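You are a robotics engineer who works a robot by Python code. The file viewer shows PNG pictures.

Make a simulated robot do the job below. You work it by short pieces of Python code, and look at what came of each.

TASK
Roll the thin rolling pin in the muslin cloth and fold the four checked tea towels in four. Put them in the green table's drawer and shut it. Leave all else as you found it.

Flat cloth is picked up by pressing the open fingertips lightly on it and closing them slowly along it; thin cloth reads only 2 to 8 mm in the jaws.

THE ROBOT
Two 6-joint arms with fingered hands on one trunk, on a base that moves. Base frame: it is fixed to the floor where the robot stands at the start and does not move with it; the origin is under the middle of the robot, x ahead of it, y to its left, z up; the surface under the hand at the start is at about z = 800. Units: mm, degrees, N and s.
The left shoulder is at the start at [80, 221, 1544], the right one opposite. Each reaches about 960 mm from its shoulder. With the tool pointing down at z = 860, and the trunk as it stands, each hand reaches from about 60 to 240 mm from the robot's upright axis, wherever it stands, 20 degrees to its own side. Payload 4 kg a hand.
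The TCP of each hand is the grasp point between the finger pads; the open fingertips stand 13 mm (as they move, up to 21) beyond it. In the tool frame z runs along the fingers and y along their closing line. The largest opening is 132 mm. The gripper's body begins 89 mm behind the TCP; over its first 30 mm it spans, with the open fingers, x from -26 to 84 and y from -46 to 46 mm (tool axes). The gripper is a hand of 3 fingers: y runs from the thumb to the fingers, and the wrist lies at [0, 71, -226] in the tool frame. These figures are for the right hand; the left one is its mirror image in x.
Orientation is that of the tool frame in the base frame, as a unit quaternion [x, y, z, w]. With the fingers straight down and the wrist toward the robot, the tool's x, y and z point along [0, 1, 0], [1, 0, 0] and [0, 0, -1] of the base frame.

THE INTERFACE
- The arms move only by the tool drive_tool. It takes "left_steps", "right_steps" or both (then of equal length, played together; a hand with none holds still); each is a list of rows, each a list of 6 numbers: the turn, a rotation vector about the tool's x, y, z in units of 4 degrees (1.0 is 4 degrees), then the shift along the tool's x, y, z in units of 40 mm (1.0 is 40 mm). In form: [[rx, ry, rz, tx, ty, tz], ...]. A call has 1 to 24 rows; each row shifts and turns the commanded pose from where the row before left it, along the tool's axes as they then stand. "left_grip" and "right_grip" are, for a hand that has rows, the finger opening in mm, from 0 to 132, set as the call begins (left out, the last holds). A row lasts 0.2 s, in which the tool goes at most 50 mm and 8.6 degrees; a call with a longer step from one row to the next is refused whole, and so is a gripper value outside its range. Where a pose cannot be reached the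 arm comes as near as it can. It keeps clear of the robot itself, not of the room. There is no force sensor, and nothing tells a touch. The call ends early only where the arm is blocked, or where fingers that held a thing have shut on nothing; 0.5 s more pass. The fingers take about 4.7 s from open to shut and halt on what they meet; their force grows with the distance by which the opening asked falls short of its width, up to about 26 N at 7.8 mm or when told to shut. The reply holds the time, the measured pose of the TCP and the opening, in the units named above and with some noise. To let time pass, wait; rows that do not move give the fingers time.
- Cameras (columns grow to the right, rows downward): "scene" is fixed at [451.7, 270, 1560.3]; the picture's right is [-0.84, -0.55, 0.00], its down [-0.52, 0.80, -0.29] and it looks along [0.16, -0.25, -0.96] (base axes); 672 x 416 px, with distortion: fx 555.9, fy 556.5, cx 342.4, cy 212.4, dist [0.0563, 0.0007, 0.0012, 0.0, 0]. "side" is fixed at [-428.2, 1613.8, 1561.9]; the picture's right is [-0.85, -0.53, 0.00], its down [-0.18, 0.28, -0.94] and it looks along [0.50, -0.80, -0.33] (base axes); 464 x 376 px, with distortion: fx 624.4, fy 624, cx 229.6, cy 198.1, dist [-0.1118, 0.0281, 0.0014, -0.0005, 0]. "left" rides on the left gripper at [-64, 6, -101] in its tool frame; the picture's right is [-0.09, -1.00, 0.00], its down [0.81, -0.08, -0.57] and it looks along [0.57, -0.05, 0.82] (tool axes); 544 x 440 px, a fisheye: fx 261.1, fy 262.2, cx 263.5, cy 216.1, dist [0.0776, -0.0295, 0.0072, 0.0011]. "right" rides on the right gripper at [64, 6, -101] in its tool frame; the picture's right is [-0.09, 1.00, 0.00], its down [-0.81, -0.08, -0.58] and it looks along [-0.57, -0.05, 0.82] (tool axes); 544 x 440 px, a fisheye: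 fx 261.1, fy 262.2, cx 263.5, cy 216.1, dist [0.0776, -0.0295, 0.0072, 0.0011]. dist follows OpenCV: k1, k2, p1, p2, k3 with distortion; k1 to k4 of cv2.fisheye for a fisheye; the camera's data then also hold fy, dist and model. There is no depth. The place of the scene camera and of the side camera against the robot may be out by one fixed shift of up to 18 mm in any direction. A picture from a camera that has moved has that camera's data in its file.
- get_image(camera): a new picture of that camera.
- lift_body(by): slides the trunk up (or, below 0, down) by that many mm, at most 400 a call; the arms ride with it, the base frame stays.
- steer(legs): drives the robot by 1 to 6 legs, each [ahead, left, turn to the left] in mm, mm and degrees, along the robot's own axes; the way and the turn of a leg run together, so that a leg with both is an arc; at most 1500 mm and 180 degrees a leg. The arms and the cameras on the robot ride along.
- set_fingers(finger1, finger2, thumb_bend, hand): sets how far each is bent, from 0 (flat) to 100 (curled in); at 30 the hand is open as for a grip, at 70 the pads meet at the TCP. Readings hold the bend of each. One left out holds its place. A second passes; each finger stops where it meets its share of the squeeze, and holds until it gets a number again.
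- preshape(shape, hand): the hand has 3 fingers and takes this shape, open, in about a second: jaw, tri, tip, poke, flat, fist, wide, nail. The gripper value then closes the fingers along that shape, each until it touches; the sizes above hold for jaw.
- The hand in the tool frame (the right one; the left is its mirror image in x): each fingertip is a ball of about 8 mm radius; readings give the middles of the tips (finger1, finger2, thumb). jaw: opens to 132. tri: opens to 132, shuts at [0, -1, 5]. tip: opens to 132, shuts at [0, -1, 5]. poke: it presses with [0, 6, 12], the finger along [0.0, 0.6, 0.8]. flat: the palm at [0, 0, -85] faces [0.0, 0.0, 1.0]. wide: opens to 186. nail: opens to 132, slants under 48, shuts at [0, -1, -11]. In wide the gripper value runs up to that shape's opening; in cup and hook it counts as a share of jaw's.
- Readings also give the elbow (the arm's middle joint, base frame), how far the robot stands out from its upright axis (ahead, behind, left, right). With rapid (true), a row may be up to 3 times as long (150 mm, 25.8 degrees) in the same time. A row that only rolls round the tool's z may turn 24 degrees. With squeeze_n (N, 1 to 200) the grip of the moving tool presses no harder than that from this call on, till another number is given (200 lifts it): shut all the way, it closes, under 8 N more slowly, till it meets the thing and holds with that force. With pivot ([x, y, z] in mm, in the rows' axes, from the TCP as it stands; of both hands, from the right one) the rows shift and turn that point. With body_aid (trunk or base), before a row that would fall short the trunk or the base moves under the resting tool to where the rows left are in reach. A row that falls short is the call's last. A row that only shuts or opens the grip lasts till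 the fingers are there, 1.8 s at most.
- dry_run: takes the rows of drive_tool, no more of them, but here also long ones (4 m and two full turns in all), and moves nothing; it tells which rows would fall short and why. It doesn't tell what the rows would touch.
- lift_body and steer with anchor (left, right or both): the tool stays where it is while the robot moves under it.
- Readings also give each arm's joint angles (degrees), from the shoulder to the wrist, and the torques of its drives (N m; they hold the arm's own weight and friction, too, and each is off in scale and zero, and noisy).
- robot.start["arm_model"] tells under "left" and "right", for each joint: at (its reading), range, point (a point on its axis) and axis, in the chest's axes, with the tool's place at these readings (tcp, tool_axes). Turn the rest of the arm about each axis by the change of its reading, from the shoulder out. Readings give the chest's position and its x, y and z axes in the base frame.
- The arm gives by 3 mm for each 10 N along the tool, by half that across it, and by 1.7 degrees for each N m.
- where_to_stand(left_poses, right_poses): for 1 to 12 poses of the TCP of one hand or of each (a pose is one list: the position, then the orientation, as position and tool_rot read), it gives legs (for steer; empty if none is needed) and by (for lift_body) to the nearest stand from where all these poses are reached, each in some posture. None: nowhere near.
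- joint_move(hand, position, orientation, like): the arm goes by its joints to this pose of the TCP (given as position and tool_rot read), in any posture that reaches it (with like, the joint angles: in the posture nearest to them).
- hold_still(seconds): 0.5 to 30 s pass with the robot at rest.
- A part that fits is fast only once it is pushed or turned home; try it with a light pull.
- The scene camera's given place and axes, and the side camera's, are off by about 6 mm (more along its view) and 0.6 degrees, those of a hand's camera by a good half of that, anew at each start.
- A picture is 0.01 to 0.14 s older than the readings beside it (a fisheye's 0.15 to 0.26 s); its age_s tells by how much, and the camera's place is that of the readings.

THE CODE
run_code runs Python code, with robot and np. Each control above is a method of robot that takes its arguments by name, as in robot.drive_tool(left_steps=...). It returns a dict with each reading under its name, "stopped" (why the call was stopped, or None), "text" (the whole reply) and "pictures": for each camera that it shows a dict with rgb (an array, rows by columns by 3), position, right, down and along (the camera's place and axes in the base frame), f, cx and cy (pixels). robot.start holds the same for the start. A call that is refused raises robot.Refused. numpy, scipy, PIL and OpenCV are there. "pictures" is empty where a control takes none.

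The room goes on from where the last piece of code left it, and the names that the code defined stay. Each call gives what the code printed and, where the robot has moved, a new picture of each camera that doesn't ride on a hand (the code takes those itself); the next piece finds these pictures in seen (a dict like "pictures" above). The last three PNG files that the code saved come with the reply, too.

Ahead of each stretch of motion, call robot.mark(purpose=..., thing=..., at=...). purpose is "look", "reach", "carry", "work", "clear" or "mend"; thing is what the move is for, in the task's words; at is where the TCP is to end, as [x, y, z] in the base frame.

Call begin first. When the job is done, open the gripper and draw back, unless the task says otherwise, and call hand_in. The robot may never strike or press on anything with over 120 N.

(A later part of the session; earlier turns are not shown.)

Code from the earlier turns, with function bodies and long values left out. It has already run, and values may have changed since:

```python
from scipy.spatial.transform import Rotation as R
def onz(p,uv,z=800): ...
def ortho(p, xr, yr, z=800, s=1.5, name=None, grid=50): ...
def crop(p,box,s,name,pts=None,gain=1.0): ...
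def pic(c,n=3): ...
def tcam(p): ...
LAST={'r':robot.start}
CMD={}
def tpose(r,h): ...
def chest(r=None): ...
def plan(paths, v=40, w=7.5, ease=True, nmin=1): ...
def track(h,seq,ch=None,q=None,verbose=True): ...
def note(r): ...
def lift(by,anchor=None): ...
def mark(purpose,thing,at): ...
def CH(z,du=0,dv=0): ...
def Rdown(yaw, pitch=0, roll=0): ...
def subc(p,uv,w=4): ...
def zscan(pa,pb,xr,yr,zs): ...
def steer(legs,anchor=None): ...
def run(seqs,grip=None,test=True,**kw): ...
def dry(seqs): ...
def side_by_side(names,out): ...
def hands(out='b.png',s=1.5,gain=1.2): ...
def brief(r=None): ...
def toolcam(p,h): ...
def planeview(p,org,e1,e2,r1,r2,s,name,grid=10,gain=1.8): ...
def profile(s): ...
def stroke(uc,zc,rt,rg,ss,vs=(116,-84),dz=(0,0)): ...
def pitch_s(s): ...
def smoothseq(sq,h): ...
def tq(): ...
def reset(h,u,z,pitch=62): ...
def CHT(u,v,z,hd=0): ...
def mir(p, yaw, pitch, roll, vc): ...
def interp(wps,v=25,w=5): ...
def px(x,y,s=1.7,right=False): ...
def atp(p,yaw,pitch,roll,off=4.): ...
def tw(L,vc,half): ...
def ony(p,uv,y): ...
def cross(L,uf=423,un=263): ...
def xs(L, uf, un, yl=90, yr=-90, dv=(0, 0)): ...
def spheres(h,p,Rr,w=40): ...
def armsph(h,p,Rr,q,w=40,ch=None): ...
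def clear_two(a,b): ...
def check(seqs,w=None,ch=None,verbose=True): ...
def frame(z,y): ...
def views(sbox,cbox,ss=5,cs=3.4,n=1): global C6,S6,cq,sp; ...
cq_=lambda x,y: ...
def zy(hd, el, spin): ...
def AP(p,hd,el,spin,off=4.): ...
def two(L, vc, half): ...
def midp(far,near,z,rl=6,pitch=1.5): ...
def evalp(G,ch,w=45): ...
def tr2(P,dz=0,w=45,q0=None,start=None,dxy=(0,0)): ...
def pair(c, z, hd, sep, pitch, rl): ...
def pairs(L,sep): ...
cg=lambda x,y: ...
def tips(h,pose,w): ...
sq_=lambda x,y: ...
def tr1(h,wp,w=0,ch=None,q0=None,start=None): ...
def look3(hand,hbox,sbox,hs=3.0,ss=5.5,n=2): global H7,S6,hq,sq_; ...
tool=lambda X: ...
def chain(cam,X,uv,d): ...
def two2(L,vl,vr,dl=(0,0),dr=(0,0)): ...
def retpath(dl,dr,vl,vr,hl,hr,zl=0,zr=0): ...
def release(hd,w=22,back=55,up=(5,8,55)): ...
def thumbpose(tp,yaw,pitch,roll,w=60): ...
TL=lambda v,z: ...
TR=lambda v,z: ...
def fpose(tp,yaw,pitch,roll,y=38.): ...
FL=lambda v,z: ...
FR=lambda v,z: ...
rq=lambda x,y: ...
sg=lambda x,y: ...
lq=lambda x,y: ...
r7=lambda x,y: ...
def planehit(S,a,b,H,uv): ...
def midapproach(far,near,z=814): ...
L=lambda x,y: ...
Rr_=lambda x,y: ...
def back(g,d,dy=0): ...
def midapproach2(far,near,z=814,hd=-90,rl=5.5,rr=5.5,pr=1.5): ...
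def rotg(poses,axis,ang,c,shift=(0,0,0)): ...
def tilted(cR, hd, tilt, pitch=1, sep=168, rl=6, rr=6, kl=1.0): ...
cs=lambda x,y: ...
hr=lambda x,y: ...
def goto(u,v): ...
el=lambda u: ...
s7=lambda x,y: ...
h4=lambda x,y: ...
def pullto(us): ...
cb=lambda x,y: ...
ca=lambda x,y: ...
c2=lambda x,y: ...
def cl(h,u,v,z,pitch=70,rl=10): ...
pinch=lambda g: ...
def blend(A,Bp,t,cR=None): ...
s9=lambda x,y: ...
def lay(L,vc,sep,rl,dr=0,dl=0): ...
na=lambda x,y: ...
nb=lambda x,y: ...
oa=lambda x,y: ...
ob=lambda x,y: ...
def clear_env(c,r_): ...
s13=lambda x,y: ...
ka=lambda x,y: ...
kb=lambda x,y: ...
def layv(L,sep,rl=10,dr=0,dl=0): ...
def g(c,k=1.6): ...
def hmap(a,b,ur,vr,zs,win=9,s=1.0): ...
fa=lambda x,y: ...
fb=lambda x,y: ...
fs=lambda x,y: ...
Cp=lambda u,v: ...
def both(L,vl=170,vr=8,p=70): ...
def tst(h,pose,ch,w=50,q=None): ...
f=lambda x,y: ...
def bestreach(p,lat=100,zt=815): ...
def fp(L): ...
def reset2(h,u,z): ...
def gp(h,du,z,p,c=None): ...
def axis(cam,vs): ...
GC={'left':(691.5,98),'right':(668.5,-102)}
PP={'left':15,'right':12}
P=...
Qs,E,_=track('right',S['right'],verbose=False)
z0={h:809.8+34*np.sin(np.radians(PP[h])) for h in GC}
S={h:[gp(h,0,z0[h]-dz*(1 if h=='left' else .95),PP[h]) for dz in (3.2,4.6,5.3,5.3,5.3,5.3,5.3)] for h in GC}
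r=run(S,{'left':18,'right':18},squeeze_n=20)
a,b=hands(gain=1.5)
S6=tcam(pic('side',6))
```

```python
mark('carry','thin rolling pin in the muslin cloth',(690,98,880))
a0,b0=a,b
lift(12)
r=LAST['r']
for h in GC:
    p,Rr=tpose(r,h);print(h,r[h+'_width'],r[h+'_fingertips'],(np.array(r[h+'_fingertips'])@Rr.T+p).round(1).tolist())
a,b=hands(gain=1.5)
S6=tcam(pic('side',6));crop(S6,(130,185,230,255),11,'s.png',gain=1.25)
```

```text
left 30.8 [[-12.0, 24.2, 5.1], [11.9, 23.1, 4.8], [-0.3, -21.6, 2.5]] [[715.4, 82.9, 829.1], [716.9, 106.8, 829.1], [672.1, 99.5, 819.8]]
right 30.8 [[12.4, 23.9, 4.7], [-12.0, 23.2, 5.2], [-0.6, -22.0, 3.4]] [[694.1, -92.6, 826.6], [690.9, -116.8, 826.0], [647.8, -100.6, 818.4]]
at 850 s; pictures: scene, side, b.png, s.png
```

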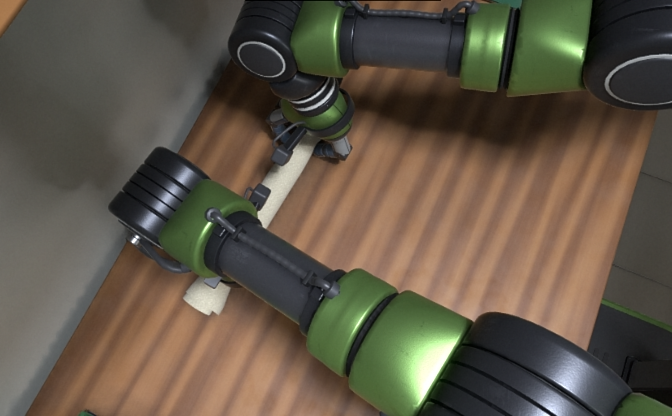

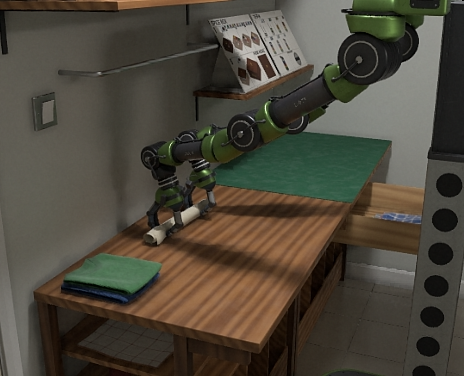

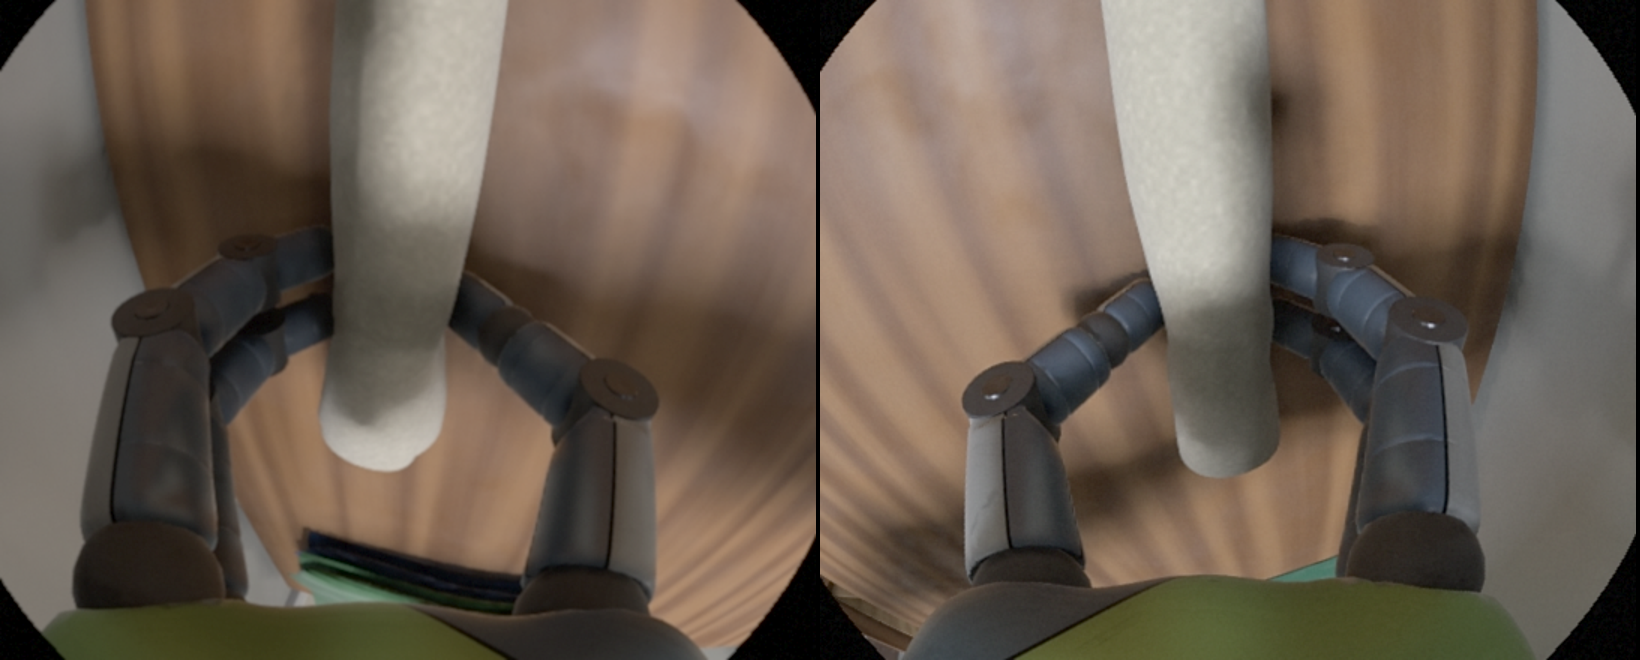

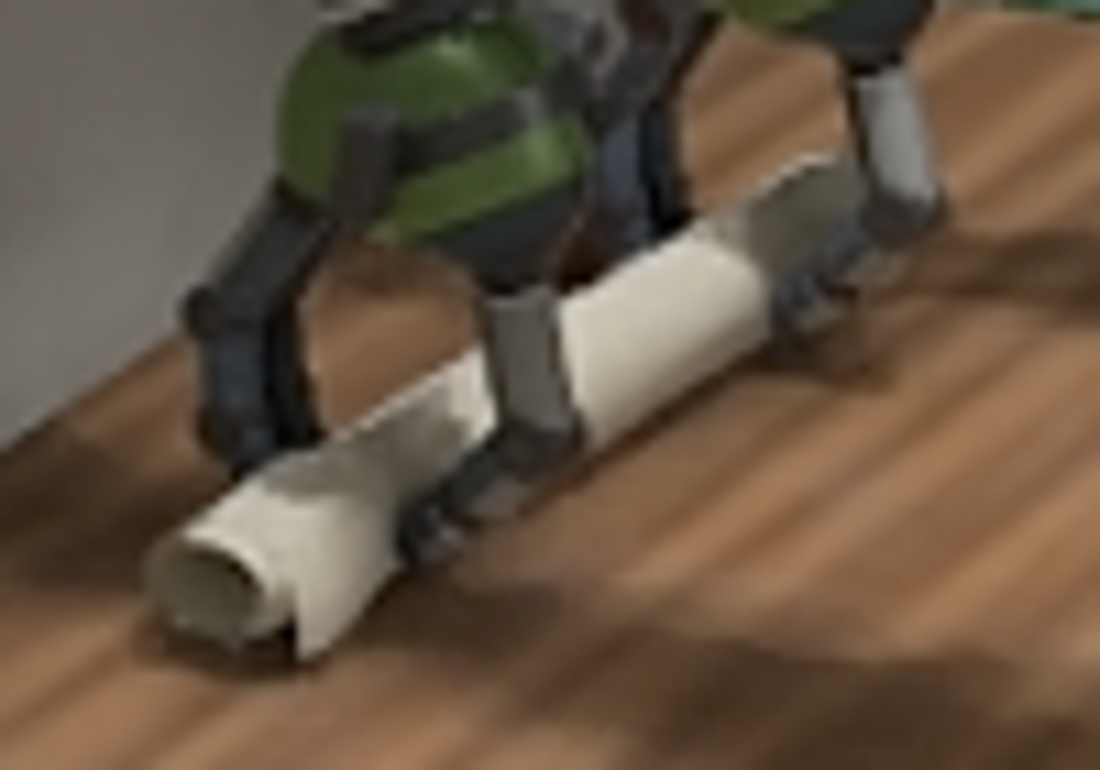

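```python
tp={h:CMD[h][0]+4*CMD[h][1][:,2] for h in GC};c_=(tp['left']+tp['right'])/2
ax=tp['left']-tp['right'];yw0=np.degrees(np.arctan2(-ax[0],ax[1]));print(c_,yw0,np.linalg.norm(ax),ax)
def RF(yaw,dp): return (R.from_euler('z',yaw,degrees=True)*R.from_euler('y',-dp,degrees=True)).as_matrix()
F0=RF(yw0,0);REL={h:(F0.T@(CMD[h][0]-c_),F0.T@CMD[h][1]) for h in GC}
def rig(L):
    return {h:[(np.array(x[:3],float)+RF(*x[3:])@REL[h][0],RF(*x[3:])@REL[h][1]) for x in L] for h in GC}
t=rig([(680,0,860,0,15)]);print(t['left'][0][1][:,2],Rdown(0,30,0)[:,2])
P=rig([(676,-2,842,-5,4),(660,-2,866,-2,13),(645,-2,878,0,20)])
S=plan(P,10,3,True,1);o=check(S,{'left':31,'right':31});print(len(S['left']),dry(S))
# placing
for cu in (-440,-400,-360):
    ch=CHT(cu,-721,chest()[0][2])
    P2=rig([(150,-721,850,0,20),(135,-721,760,0,18),(150,-721,695,0,17),(195,-721,668,0,16),(212,-721,640,0,15)])
    st=rig([(645+cu+3,-721,878,0,20)])
    print(cu,[tr1(h,P2[h],31,ch,q0=np.array(o[h]['qend'],float),start=st[h][0]) for h in GC])
```

```text
[680.   -2.  824.6] -6.560196400571308 201.3234927085173 [ 23.  200.    1.5]
[ 0.5  0.  -0.9] [ 0.5  0.  -0.9]
{'left': {'err': 0.2, 'marg': 4, 'step': 11, 'env': 14, 'qend': [-14, 21, 83, 1, -109, 14]}, 'right': {'err': 0.3, 'marg': 2, 'step': 8, 'env': 14, 'qend': [-13, 23, 81, 2, -111, 13]}, 'two': 29}
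9 []
-440 [(28.5, [6, 7, 13, 19, 25, 32, 37, 27, 0, 0], [-13, 44, 2, 3, -56, 12], 1, [138.0, -616.0, 895.0]), (36.6, [4, 4, 10, 17, 23, 29, 35, 11, 20, 20], [-13, 36, 22, 3, -70, 11], 1, [144.0, -828.0, 901.0])]
-400 [(0.3, [5, 5, 11, 18, 23, 29, 33, 37, 36, 17], [-14, 34, 19, 3, -63, 13], 1, [158.0, -620.0, 875.0]), (14.9, [3, 2, 9, 15, 20, 26, 30, 36, 29, 13], [-14, 37, 15, 3, -65, 12], 1, [166.0, -823.0, 881.0])]
-360 [(0.3, [4, 4, 11, 17, 22, 27, 30, 34, 37, 41], [-15, 20, 44, 3, -74, 15], 1, [158.0, -620.0, 875.0]), (0.3, [1, 1, 8, 14, 19, 25, 28, 31, 35, 37], [-15, 23, 39, 3, -75, 13], 1, [171.0, -822.0, 876.0])]
at 850 s; pictures: scene, side
```

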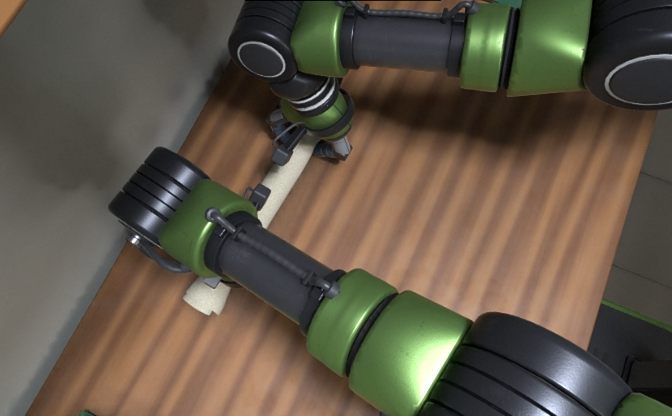

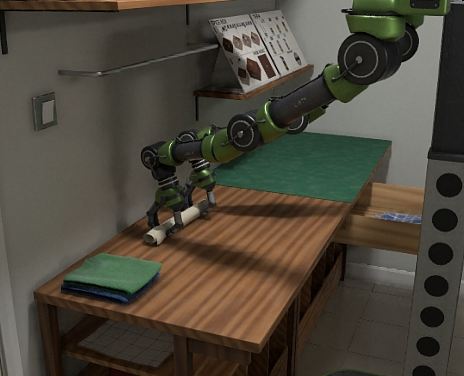

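```python
P=rig([(676,-2,838,-5,5),(662,-2,855,-2,15),(648,-2,864,0,24)])
S=plan(P,10,3,True,1);o=check(S,{'left':31,'right':31})
r=run(S)
for h in GC:print(h,r[h+'_width'],r[h+'_fingertips'])
a,b=hands(gain=1.5)
S6=tcam(pic('side',6));crop(S6,(135,175,245,250),10,'s.png',gain=1.25)
```

```text
{'left': {'err': 0.2, 'marg': 7, 'step': 11, 'env': 13, 'qend': [-14, 19, 84, 0, -103, 14]}, 'right': {'err': 0.1, 'marg': 4, 'step': 8, 'env': 13, 'qend': [-14, 21, 81, 1, -105, 13]}, 'two': 29}
left 30.3 [[-11.0, 22.4, 5.6], [11.4, 21.8, 5.0], [-0.3, -21.6, 2.5]]
right 30.3 [[11.8, 22.6, 5.0], [-12.0, 23.2, 5.2], [0.6, -20.9, 2.9]]
at 852 s; pictures: scene, side, b.png, s.png
```

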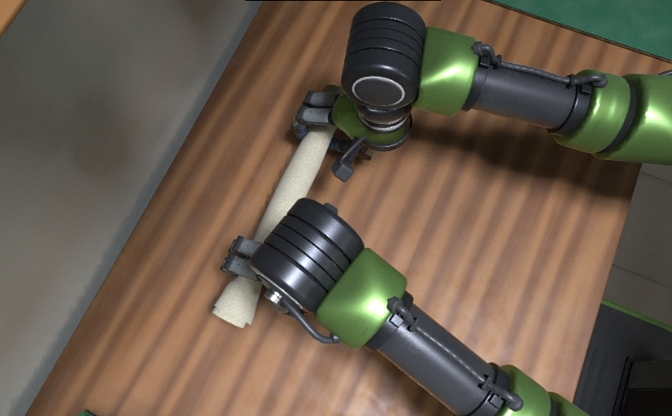

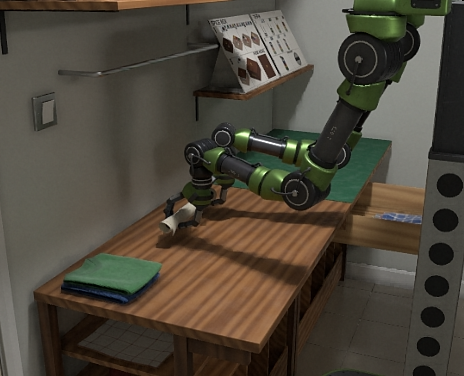

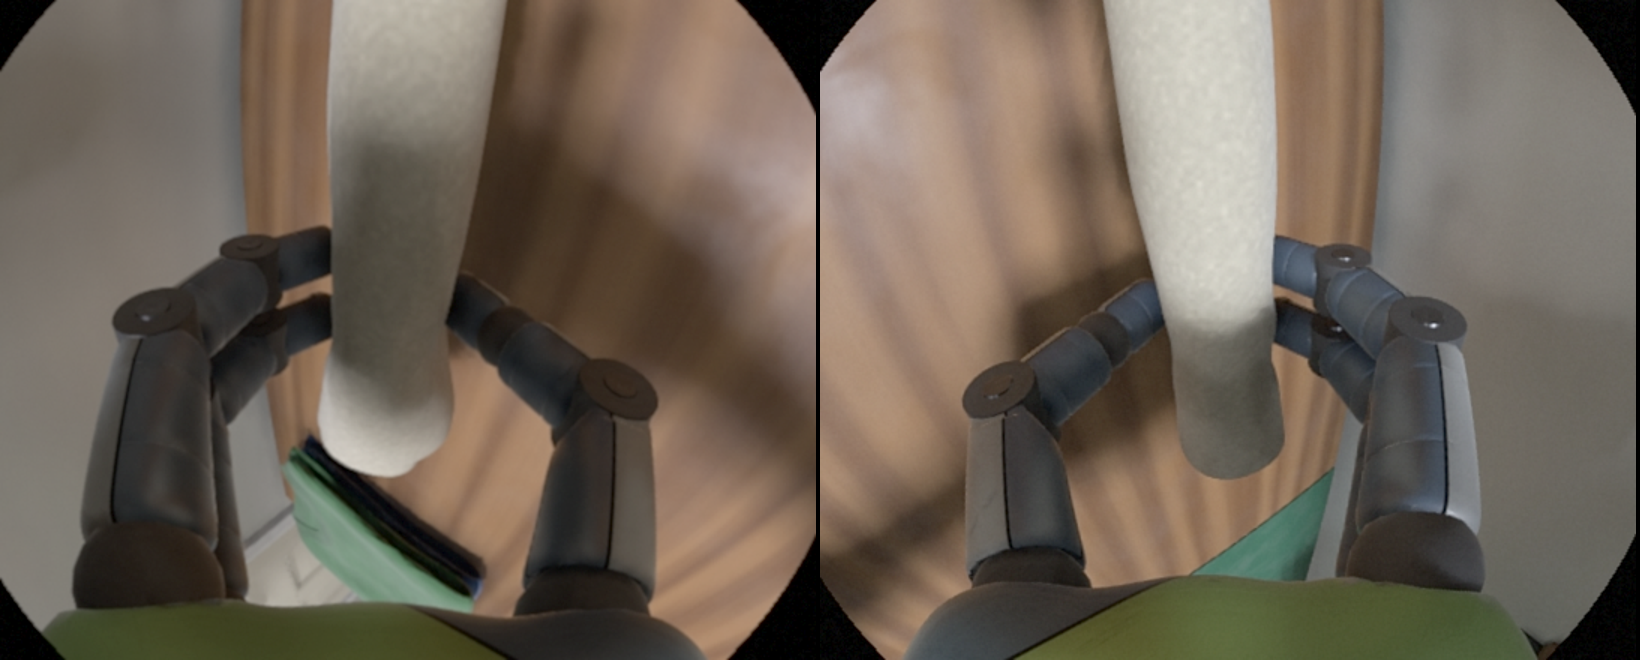

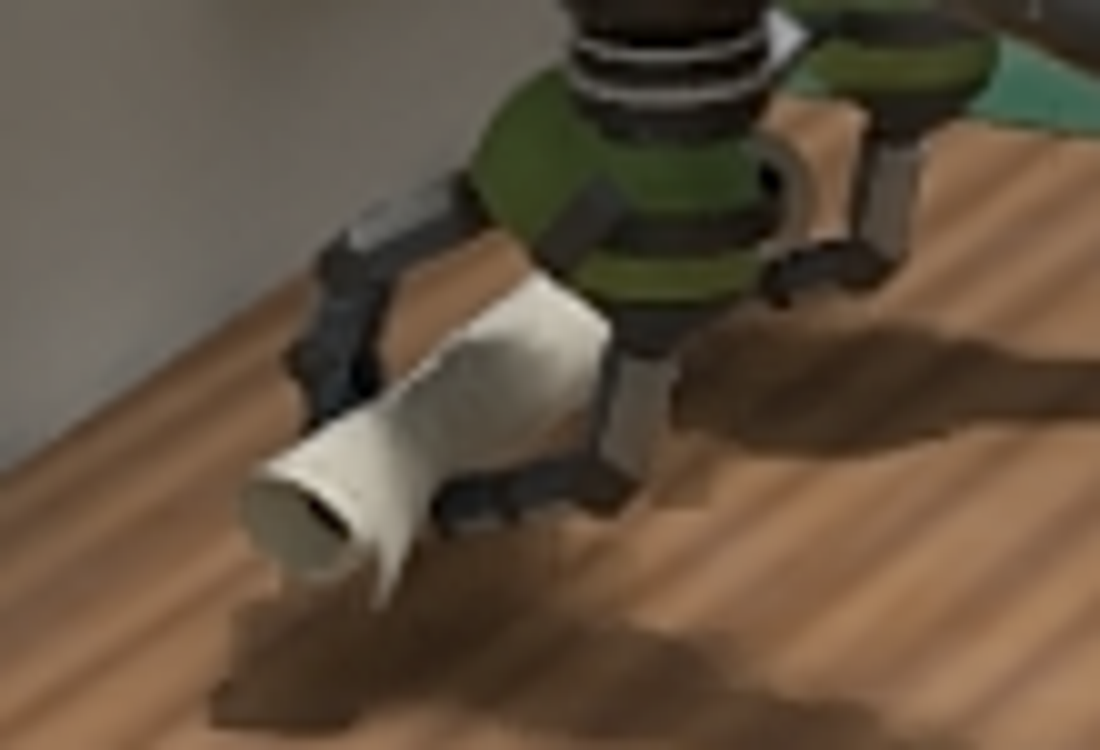

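```python
mark('carry','thin rolling pin in the muslin cloth',(212,-621,642))
r=goto(-368,-719)
print(chest()[0],np.degrees(np.arctan2(chest()[1][1,0],chest()[1][0,0])),{h:CMD[h][0].round(0) for h in CMD})
for h in GC:print(h,r[h+'_width'],r[h+'_fingertips'])
a,b=hands(gain=1.5)
S6=tcam(pic('side',6));crop(S6,(290,120,464,270),6.5,'s.png',gain=1.4)
```

```text
[-371.  -718.6 1397. ] -0.1342182040400682 {'left': array([ 275., -619.,  868.]), 'right': array([ 276., -821.,  866.])}
left 30.1 [[-11.0, 22.4, 5.6], [11.4, 21.8, 5.0], [0.0, -21.1, 3.2]]
right 29.9 [[11.8, 22.6, 5.0], [-12.0, 23.2, 5.2], [0.6, -20.9, 2.9]]
at 877 s; pictures: scene, side, b.png, s.png
```

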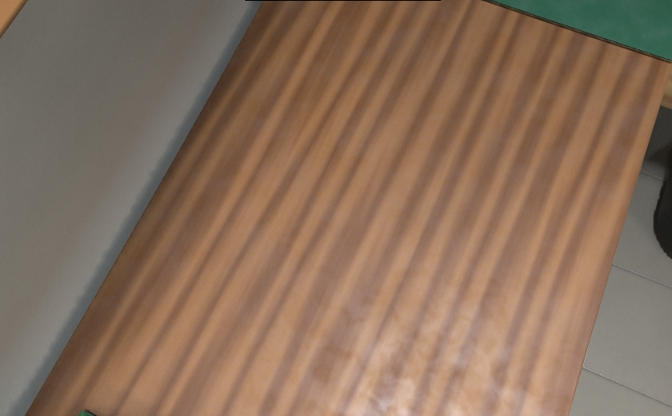

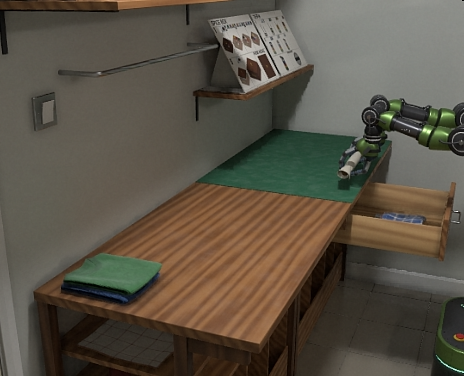

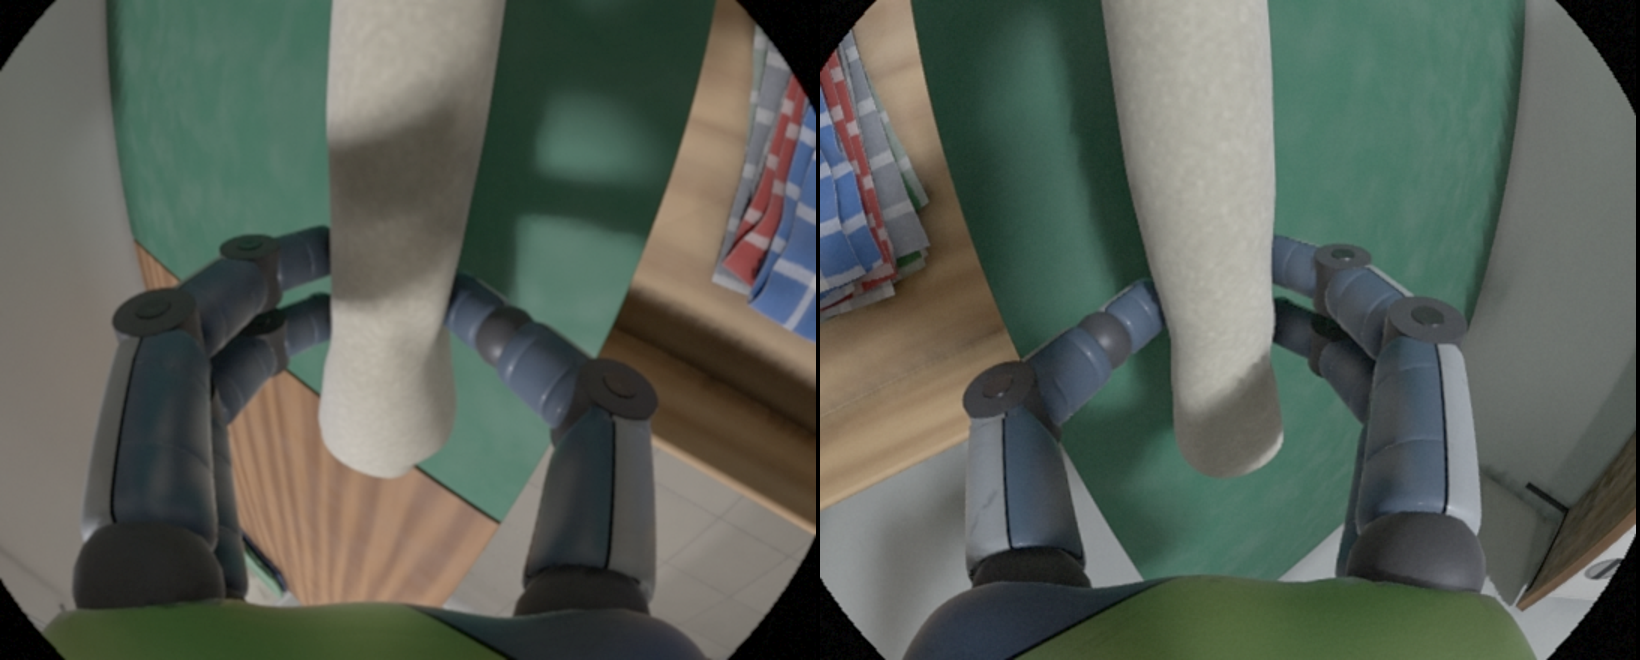

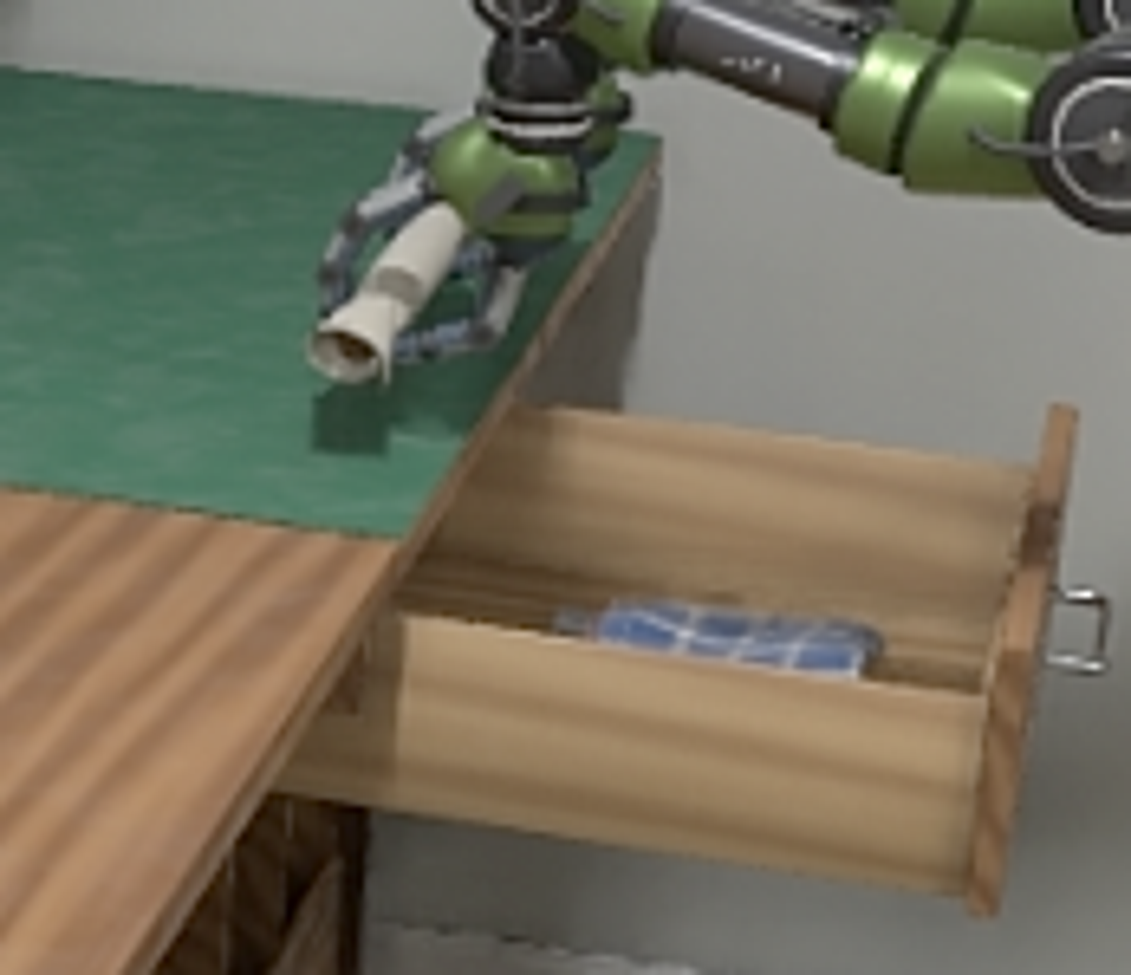

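```python
print('edge',onz(a,[L(712,20),L(680,160),L(625,305)],799).round(0).tolist(),onz(b,[Rr_(917,30),Rr_(950,190),Rr_(1000,320)],799).round(0).tolist())
print('stack',onz(a,[L(713,280),L(755,40),L(722,265)],626).round(0).tolist(),onz(b,[Rr_(928,203),Rr_(929,248),Rr_(925,262)],624).round(0).tolist())
for z in (650,660,670,680):print(z,onz(a,[L(749,298),L(770,255)],z).round(0).tolist())
def edge_clear(h,pose,w,ue=211,zu=772):
    c,r_=spheres(h,*pose,w);d=np.hypot(np.maximum(0,ue-c[:,0]),np.maximum(0,np.maximum(zu-c[:,2],c[:,2]-800)))-r_
    return round(float(d.min())),int(d.argmin())
for u in (206,212,218):
    print(u,[(dp,[edge_clear(h,rig([(u,-720,640,0,dp)])[h][0],50) for h in GC]) for dp in (13,16,19,22)])
```

```text
edge [[217.0, -725.0, 799.0], [216.0, -677.0, 799.0], [216.0, -619.0, 799.0]] [[219.0, -721.0, 799.0], [216.0, -777.0, 799.0], [216.0, -831.0, 799.0]]
stack [[158.0, -596.0, 626.0], [185.0, -769.0, 626.0], [157.0, -610.0, 626.0]] [[191.0, -802.0, 624.0], [179.0, -835.0, 624.0], [172.0, -844.0, 624.0]]
650 [[133.0, -603.0, 650.0], [133.0, -636.0, 650.0]]
660 [[135.0, -605.0, 660.0], [136.0, -638.0, 660.0]]
670 [[138.0, -608.0, 670.0], [138.0, -639.0, 670.0]]
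680 [[141.0, -611.0, 680.0], [141.0, -641.0, 680.0]]
206 [(13, [(12, 9), (8, 9)]), (16, [(18, 9), (13, 9)]), (19, [(24, 9), (18, 9)]), (22, [(30, 9), (24, 9)])]
212 [(13, [(8, 9), (3, 9)]), (16, [(13, 9), (8, 9)]), (19, [(19, 9), (14, 9)]), (22, [(25, 9), (19, 9)])]
218 [(13, [(3, 9), (-1, 9)]), (16, [(8, 9), (4, 9)]), (19, [(14, 9), (9, 9)]), (22, [(20, 9), (14, 9)])]
at 877 s; pictures: none, as the robot has not moved
```

```python
P=rig([(205,-720,864,0,25),(152,-720,842,0,25),(136,-720,775,0,22),(152,-720,718,0,19.5),(196,-720,680,0,18),(217,-720,659,0,17.5)])
S=plan(P,17,3,True,1);o=check(S,{'left':31,'right':31});print(len(S['left']),dry(S))
print([min(edge_clear(h,x,31,214)[0] for x in S[h]) for h in GC])
assert o['left']['err']<1 and o['right']['err']<1
r=run(S)
for h in GC:print(h,r[h+'_width'],tpose(r,h)[0].round(1),np.round(r[h+'_joint torques'],1))
a,b=hands(gain=2.0)
S6=tcam(pic('side',6));crop(S6,(330,140,464,270),8,'s.png',gain=1.5)
```

```text
{'left': {'err': 0.3, 'marg': 9, 'step': 7, 'env': 3, 'qend': [-15, 20, 48, 2, -75, 15]}, 'right': {'err': 0.3, 'marg': 6, 'step': 7, 'env': -1, 'qend': [-15, 23, 43, 3, -76, 13]}, 'two': 29}
22 []
[6, 0]
left 28.9 [ 214.7 -619.5  662.4] [-0.8 14.1  0.1  4.2  0.2  0.2  0. ]
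right 24.5 [ 214.9 -821.1  662.4] [ 1.8 17.1 -0.   5.7 -0.4  0.3  0.1]
at 882 s; pictures: scene, side, b.png, s.png
```

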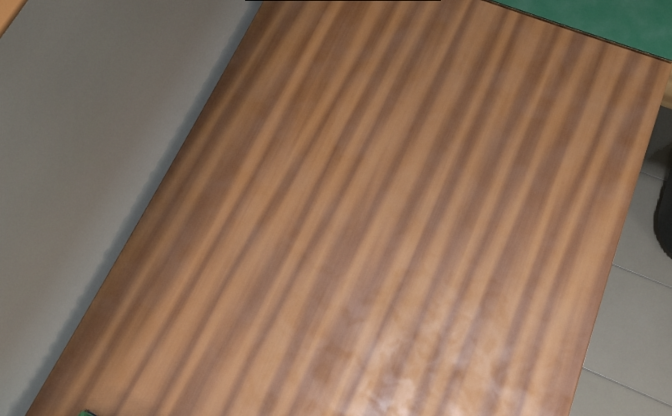

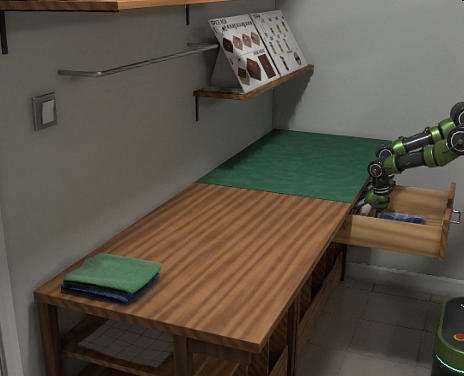

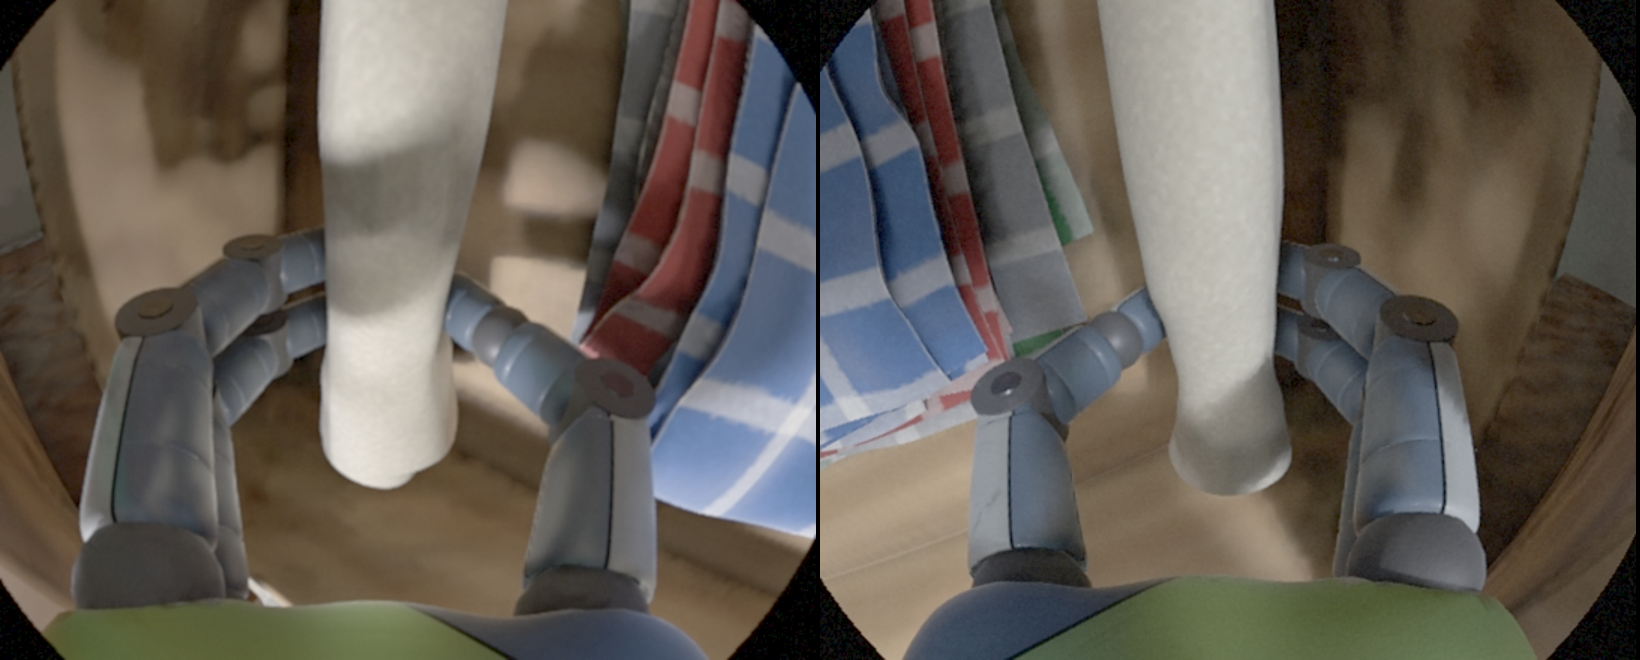

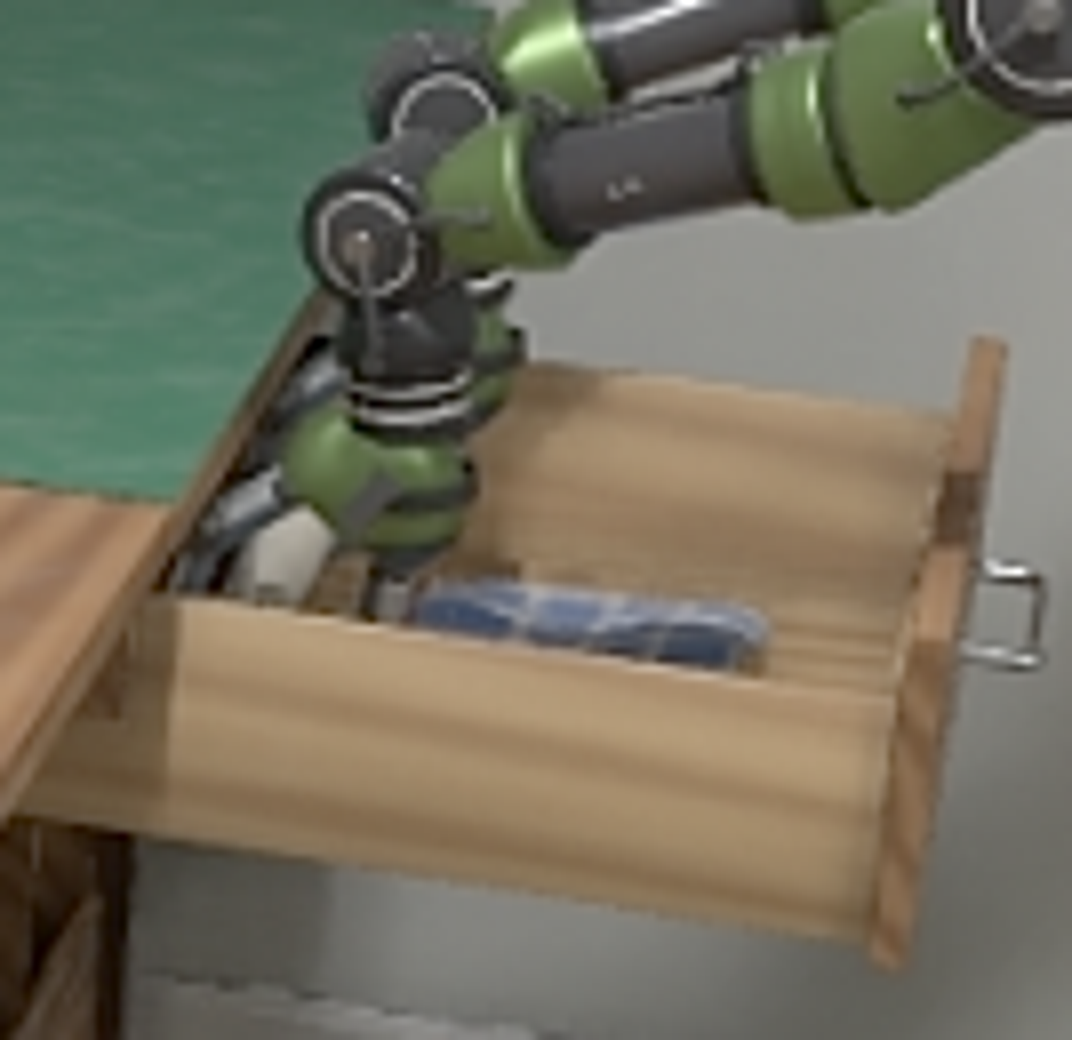

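```python
P=rig([(217,-720,648,0,16.5),(214,-720,639.5,0,15)])
S=plan(P,6,2,True,4);o=check(S,{'left':28,'right':24})
r=run(S)
for h in GC:
    p,Rr=tpose(r,h);print(h,r[h+'_width'],(np.array(r[h+'_fingertips'])@Rr.T+p).round(0).tolist(),np.round(r[h+'_joint torques'],1))
mark('clear','thin rolling pin in the muslin cloth',(150,-620,800))
S=rig([(214,-720,z,0,15) for z in (641,642.5,644,645.5,646,646)])
r=run(S,{'left':50,'right':50})
for h in GC:
    p,Rr=tpose(r,h);print(h,r[h+'_width'],(np.array(r[h+'_fingertips'])@Rr.T+p).round(0).tolist(),np.round(r[h+'_joint torques'],1))
a,b=hands(gain=2.0)
```

```text
{'left': {'err': 0.3, 'marg': 35, 'step': 3, 'env': 1, 'qend': [-15, 24, 37, 3, -71, 14]}, 'right': {'err': 0.2, 'marg': 29, 'step': 4, 'env': -1, 'qend': [-14, 28, 31, 3, -72, 13]}, 'two': 29}
left 28.9 [[233.0, -632.0, 649.0], [232.0, -607.0, 650.0], [196.0, -619.0, 631.0]] [-0.9 15.1 -0.1  4.1  0.1  0.1 -0.1]
right 24.3 [[232.0, -809.0, 647.0], [230.0, -832.0, 646.0], [198.0, -821.0, 633.0]] [ 0.1 17.3 -0.4  5.7 -0.1  0.2  0. ]
left 50.8 [[243.0, -631.0, 662.0], [243.0, -607.0, 662.0], [185.0, -620.0, 628.0]] [-1.2 13.3 -0.4  3.7  0.1 -0.1 -0.1]
right 52.2 [[245.0, -808.0, 660.0], [244.0, -831.0, 659.0], [182.0, -820.0, 629.0]] [ 1.5 16.7 -0.2  4.8 -0.4  0.4  0.2]
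at 886 s; pictures: scene, side, b.png
```

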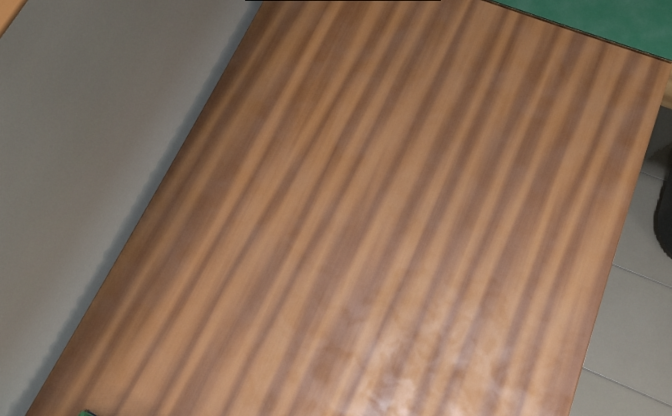

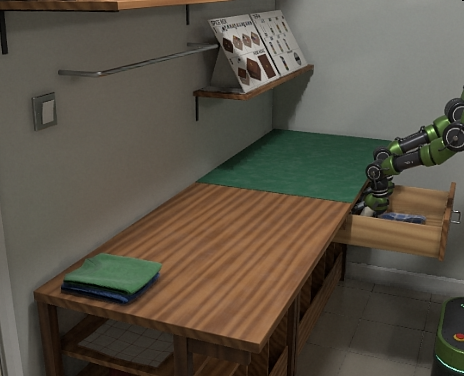

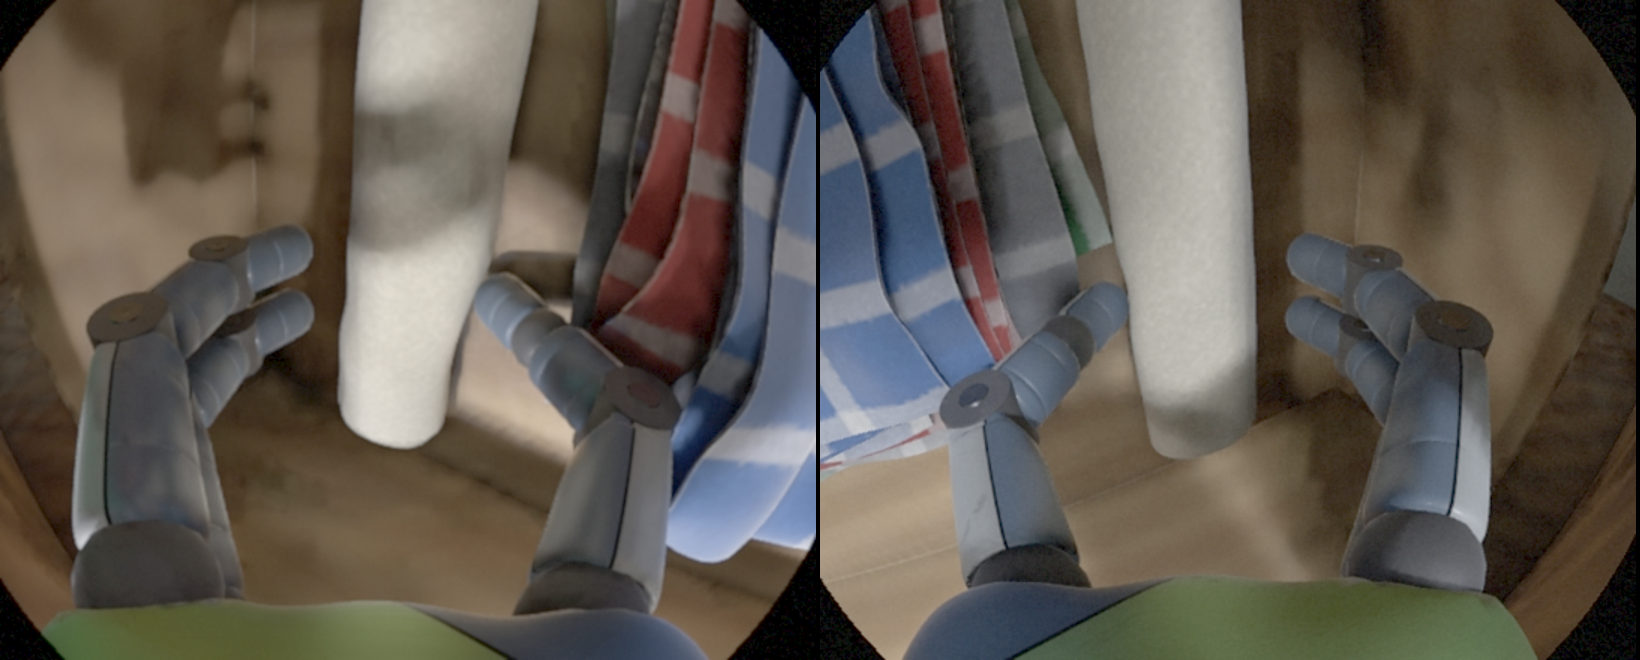

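```python
a=tcam(pic('left',4));crop(a,(330,150,544,420),4.2,'b.png',gain=2.2)
c,r_=spheres('left',*CMD['left'],50);print(c[[2,5,8,10]].round(0), a['position'])
for v in (-600,-606,-612):print(v,ony(a,[L(715,560),L(668,535),L(690,440)],v).round(0).tolist())
```

```text
[[ 185. -619.  630.]
 [ 162. -620.  645.]
 [ 139. -620.  660.]
 [ 144. -620.  732.]] [ 166.  -683.4  739. ]
-600 [[99.0, -600.0, 672.0], [115.0, -600.0, 669.0], [107.0, -600.0, 628.0]]
-606 [[104.0, -606.0, 677.0], [119.0, -606.0, 674.0], [111.0, -606.0, 636.0]]
-612 [[108.0, -612.0, 681.0], [122.0, -612.0, 679.0], [115.0, -612.0, 644.0]]
at 886 s; pictures: b.png
```

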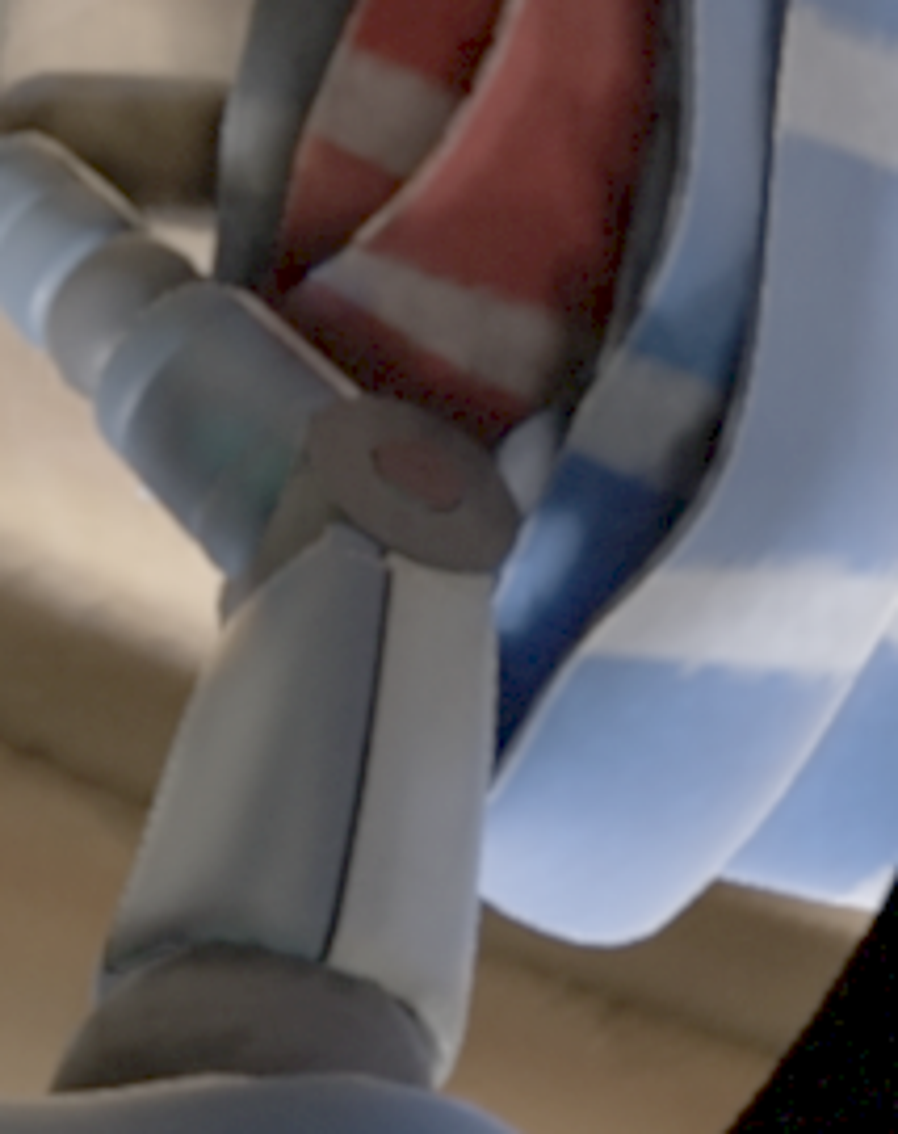

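```python
P={'left':[atp((212,-618,662),0,30.5,0),atp((208,-604,677),0,32,0),atp((192,-588,686),0,34,0),atp((165,-586,712),0,37,0),atp((130,-592,775),0,42,0),atp((105,-600,835),0,48,0)],
   'right':[atp((210,-821,662),0,29,0),atp((204,-821,677),0,31.5,0),atp((189,-821,686),0,34,0),atp((163,-821,712),0,37,0),atp((130,-821,775),0,42,0),atp((105,-821,835),0,48,0)]}
S=plan(P,14,4,True,1);o=check(S,{'left':50,'right':52});print(len(S['left']),dry(S))
print([[edge_clear(h,x,51,216,773) for x in S[h][:10]] for h in GC])
print([round(float(clear_env(*spheres('left',*x,50)))) for x in S['left']])
```

```text
{'left': {'err': 0.3, 'marg': 23, 'step': 6, 'env': -1, 'qend': [-20, -13, 112, -3, -92, 20]}, 'right': {'err': 0.3, 'marg': 23, 'step': 9, 'env': 0, 'qend': [-23, -12, 111, -3, -92, 23]}, 'two': 30}
19 []
[[(9, 9), (10, 9), (13, 9), (7, 6), (3, 6), (2, 6), (12, 6), (20, 3), (25, 3), (33, 3)], [(5, 9), (10, 9), (14, 6), (8, 6), (3, 6), (5, 6), (14, 6), (21, 3), (27, 3), (34, 3)]]
[5, 6, 10, 5, 0, -1, 9, 16, 22, 30, 36, 42, 48, 54, 62, 72, 83, 91, 96]
at 886 s; pictures: scene, side
```

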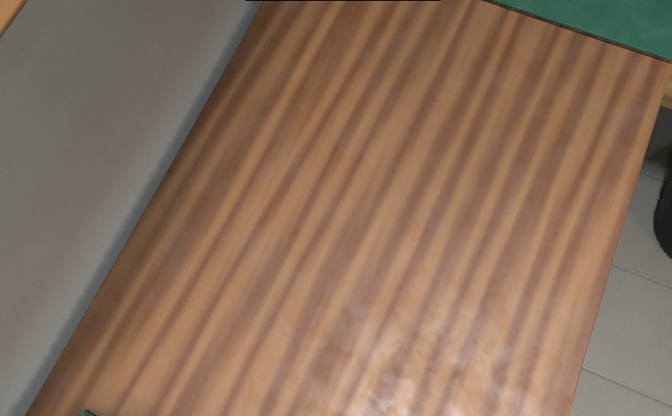

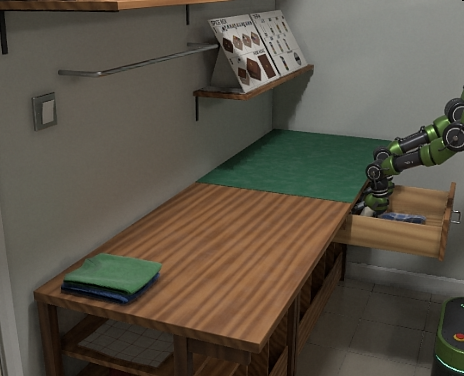

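```python
P={'left':[atp((212,-617,660),0,30.5,0),atp((208,-600,670),0,32,0),atp((190,-585,677),0,34,0),atp((163,-584,702),0,37,0),atp((128,-592,770),0,42,0),atp((105,-600,830),0,48,0)],
   'right':[atp((210,-821,660),0,29,0),atp((204,-821,670),0,31.5,0),atp((187,-821,677),0,34,0),atp((161,-821,702),0,37,0),atp((128,-821,770),0,42,0),atp((105,-821,830),0,48,0)]}
S=plan(P,14,4,True,1);o=check(S,{'left':50,'right':52})
print([min(edge_clear(h,x,51,216,773)[0] for x in S[h][2:]) for h in GC])
r=run(S)
a=tcam(pic('left',3));b=tcam(pic('right',3))
ortho(g(a,1.8),(-60,310),(-930,-510),640,2.2,'l.png');ortho(g(b,1.8),(-60,310),(-930,-510),640,2.2,'r.png');side_by_side(['l.png','r.png'],'c.png')
a,b=hands(gain=1.8)
S6=tcam(pic('side',6));crop(S6,(330,140,464,270),8,'s.png',gain=1.5)
```

```text
{'left': {'err': 0.3, 'marg': 24, 'step': 6, 'env': 6, 'qend': [-20, -13, 112, -3, -91, 20]}, 'right': {'err': 0.3, 'marg': 24, 'step': 9, 'env': 2, 'qend': [-23, -12, 111, -3, -91, 23]}, 'two': 30}
[10, 12]
at 890 s; pictures: scene, side, c.png, b.png, s.png
```

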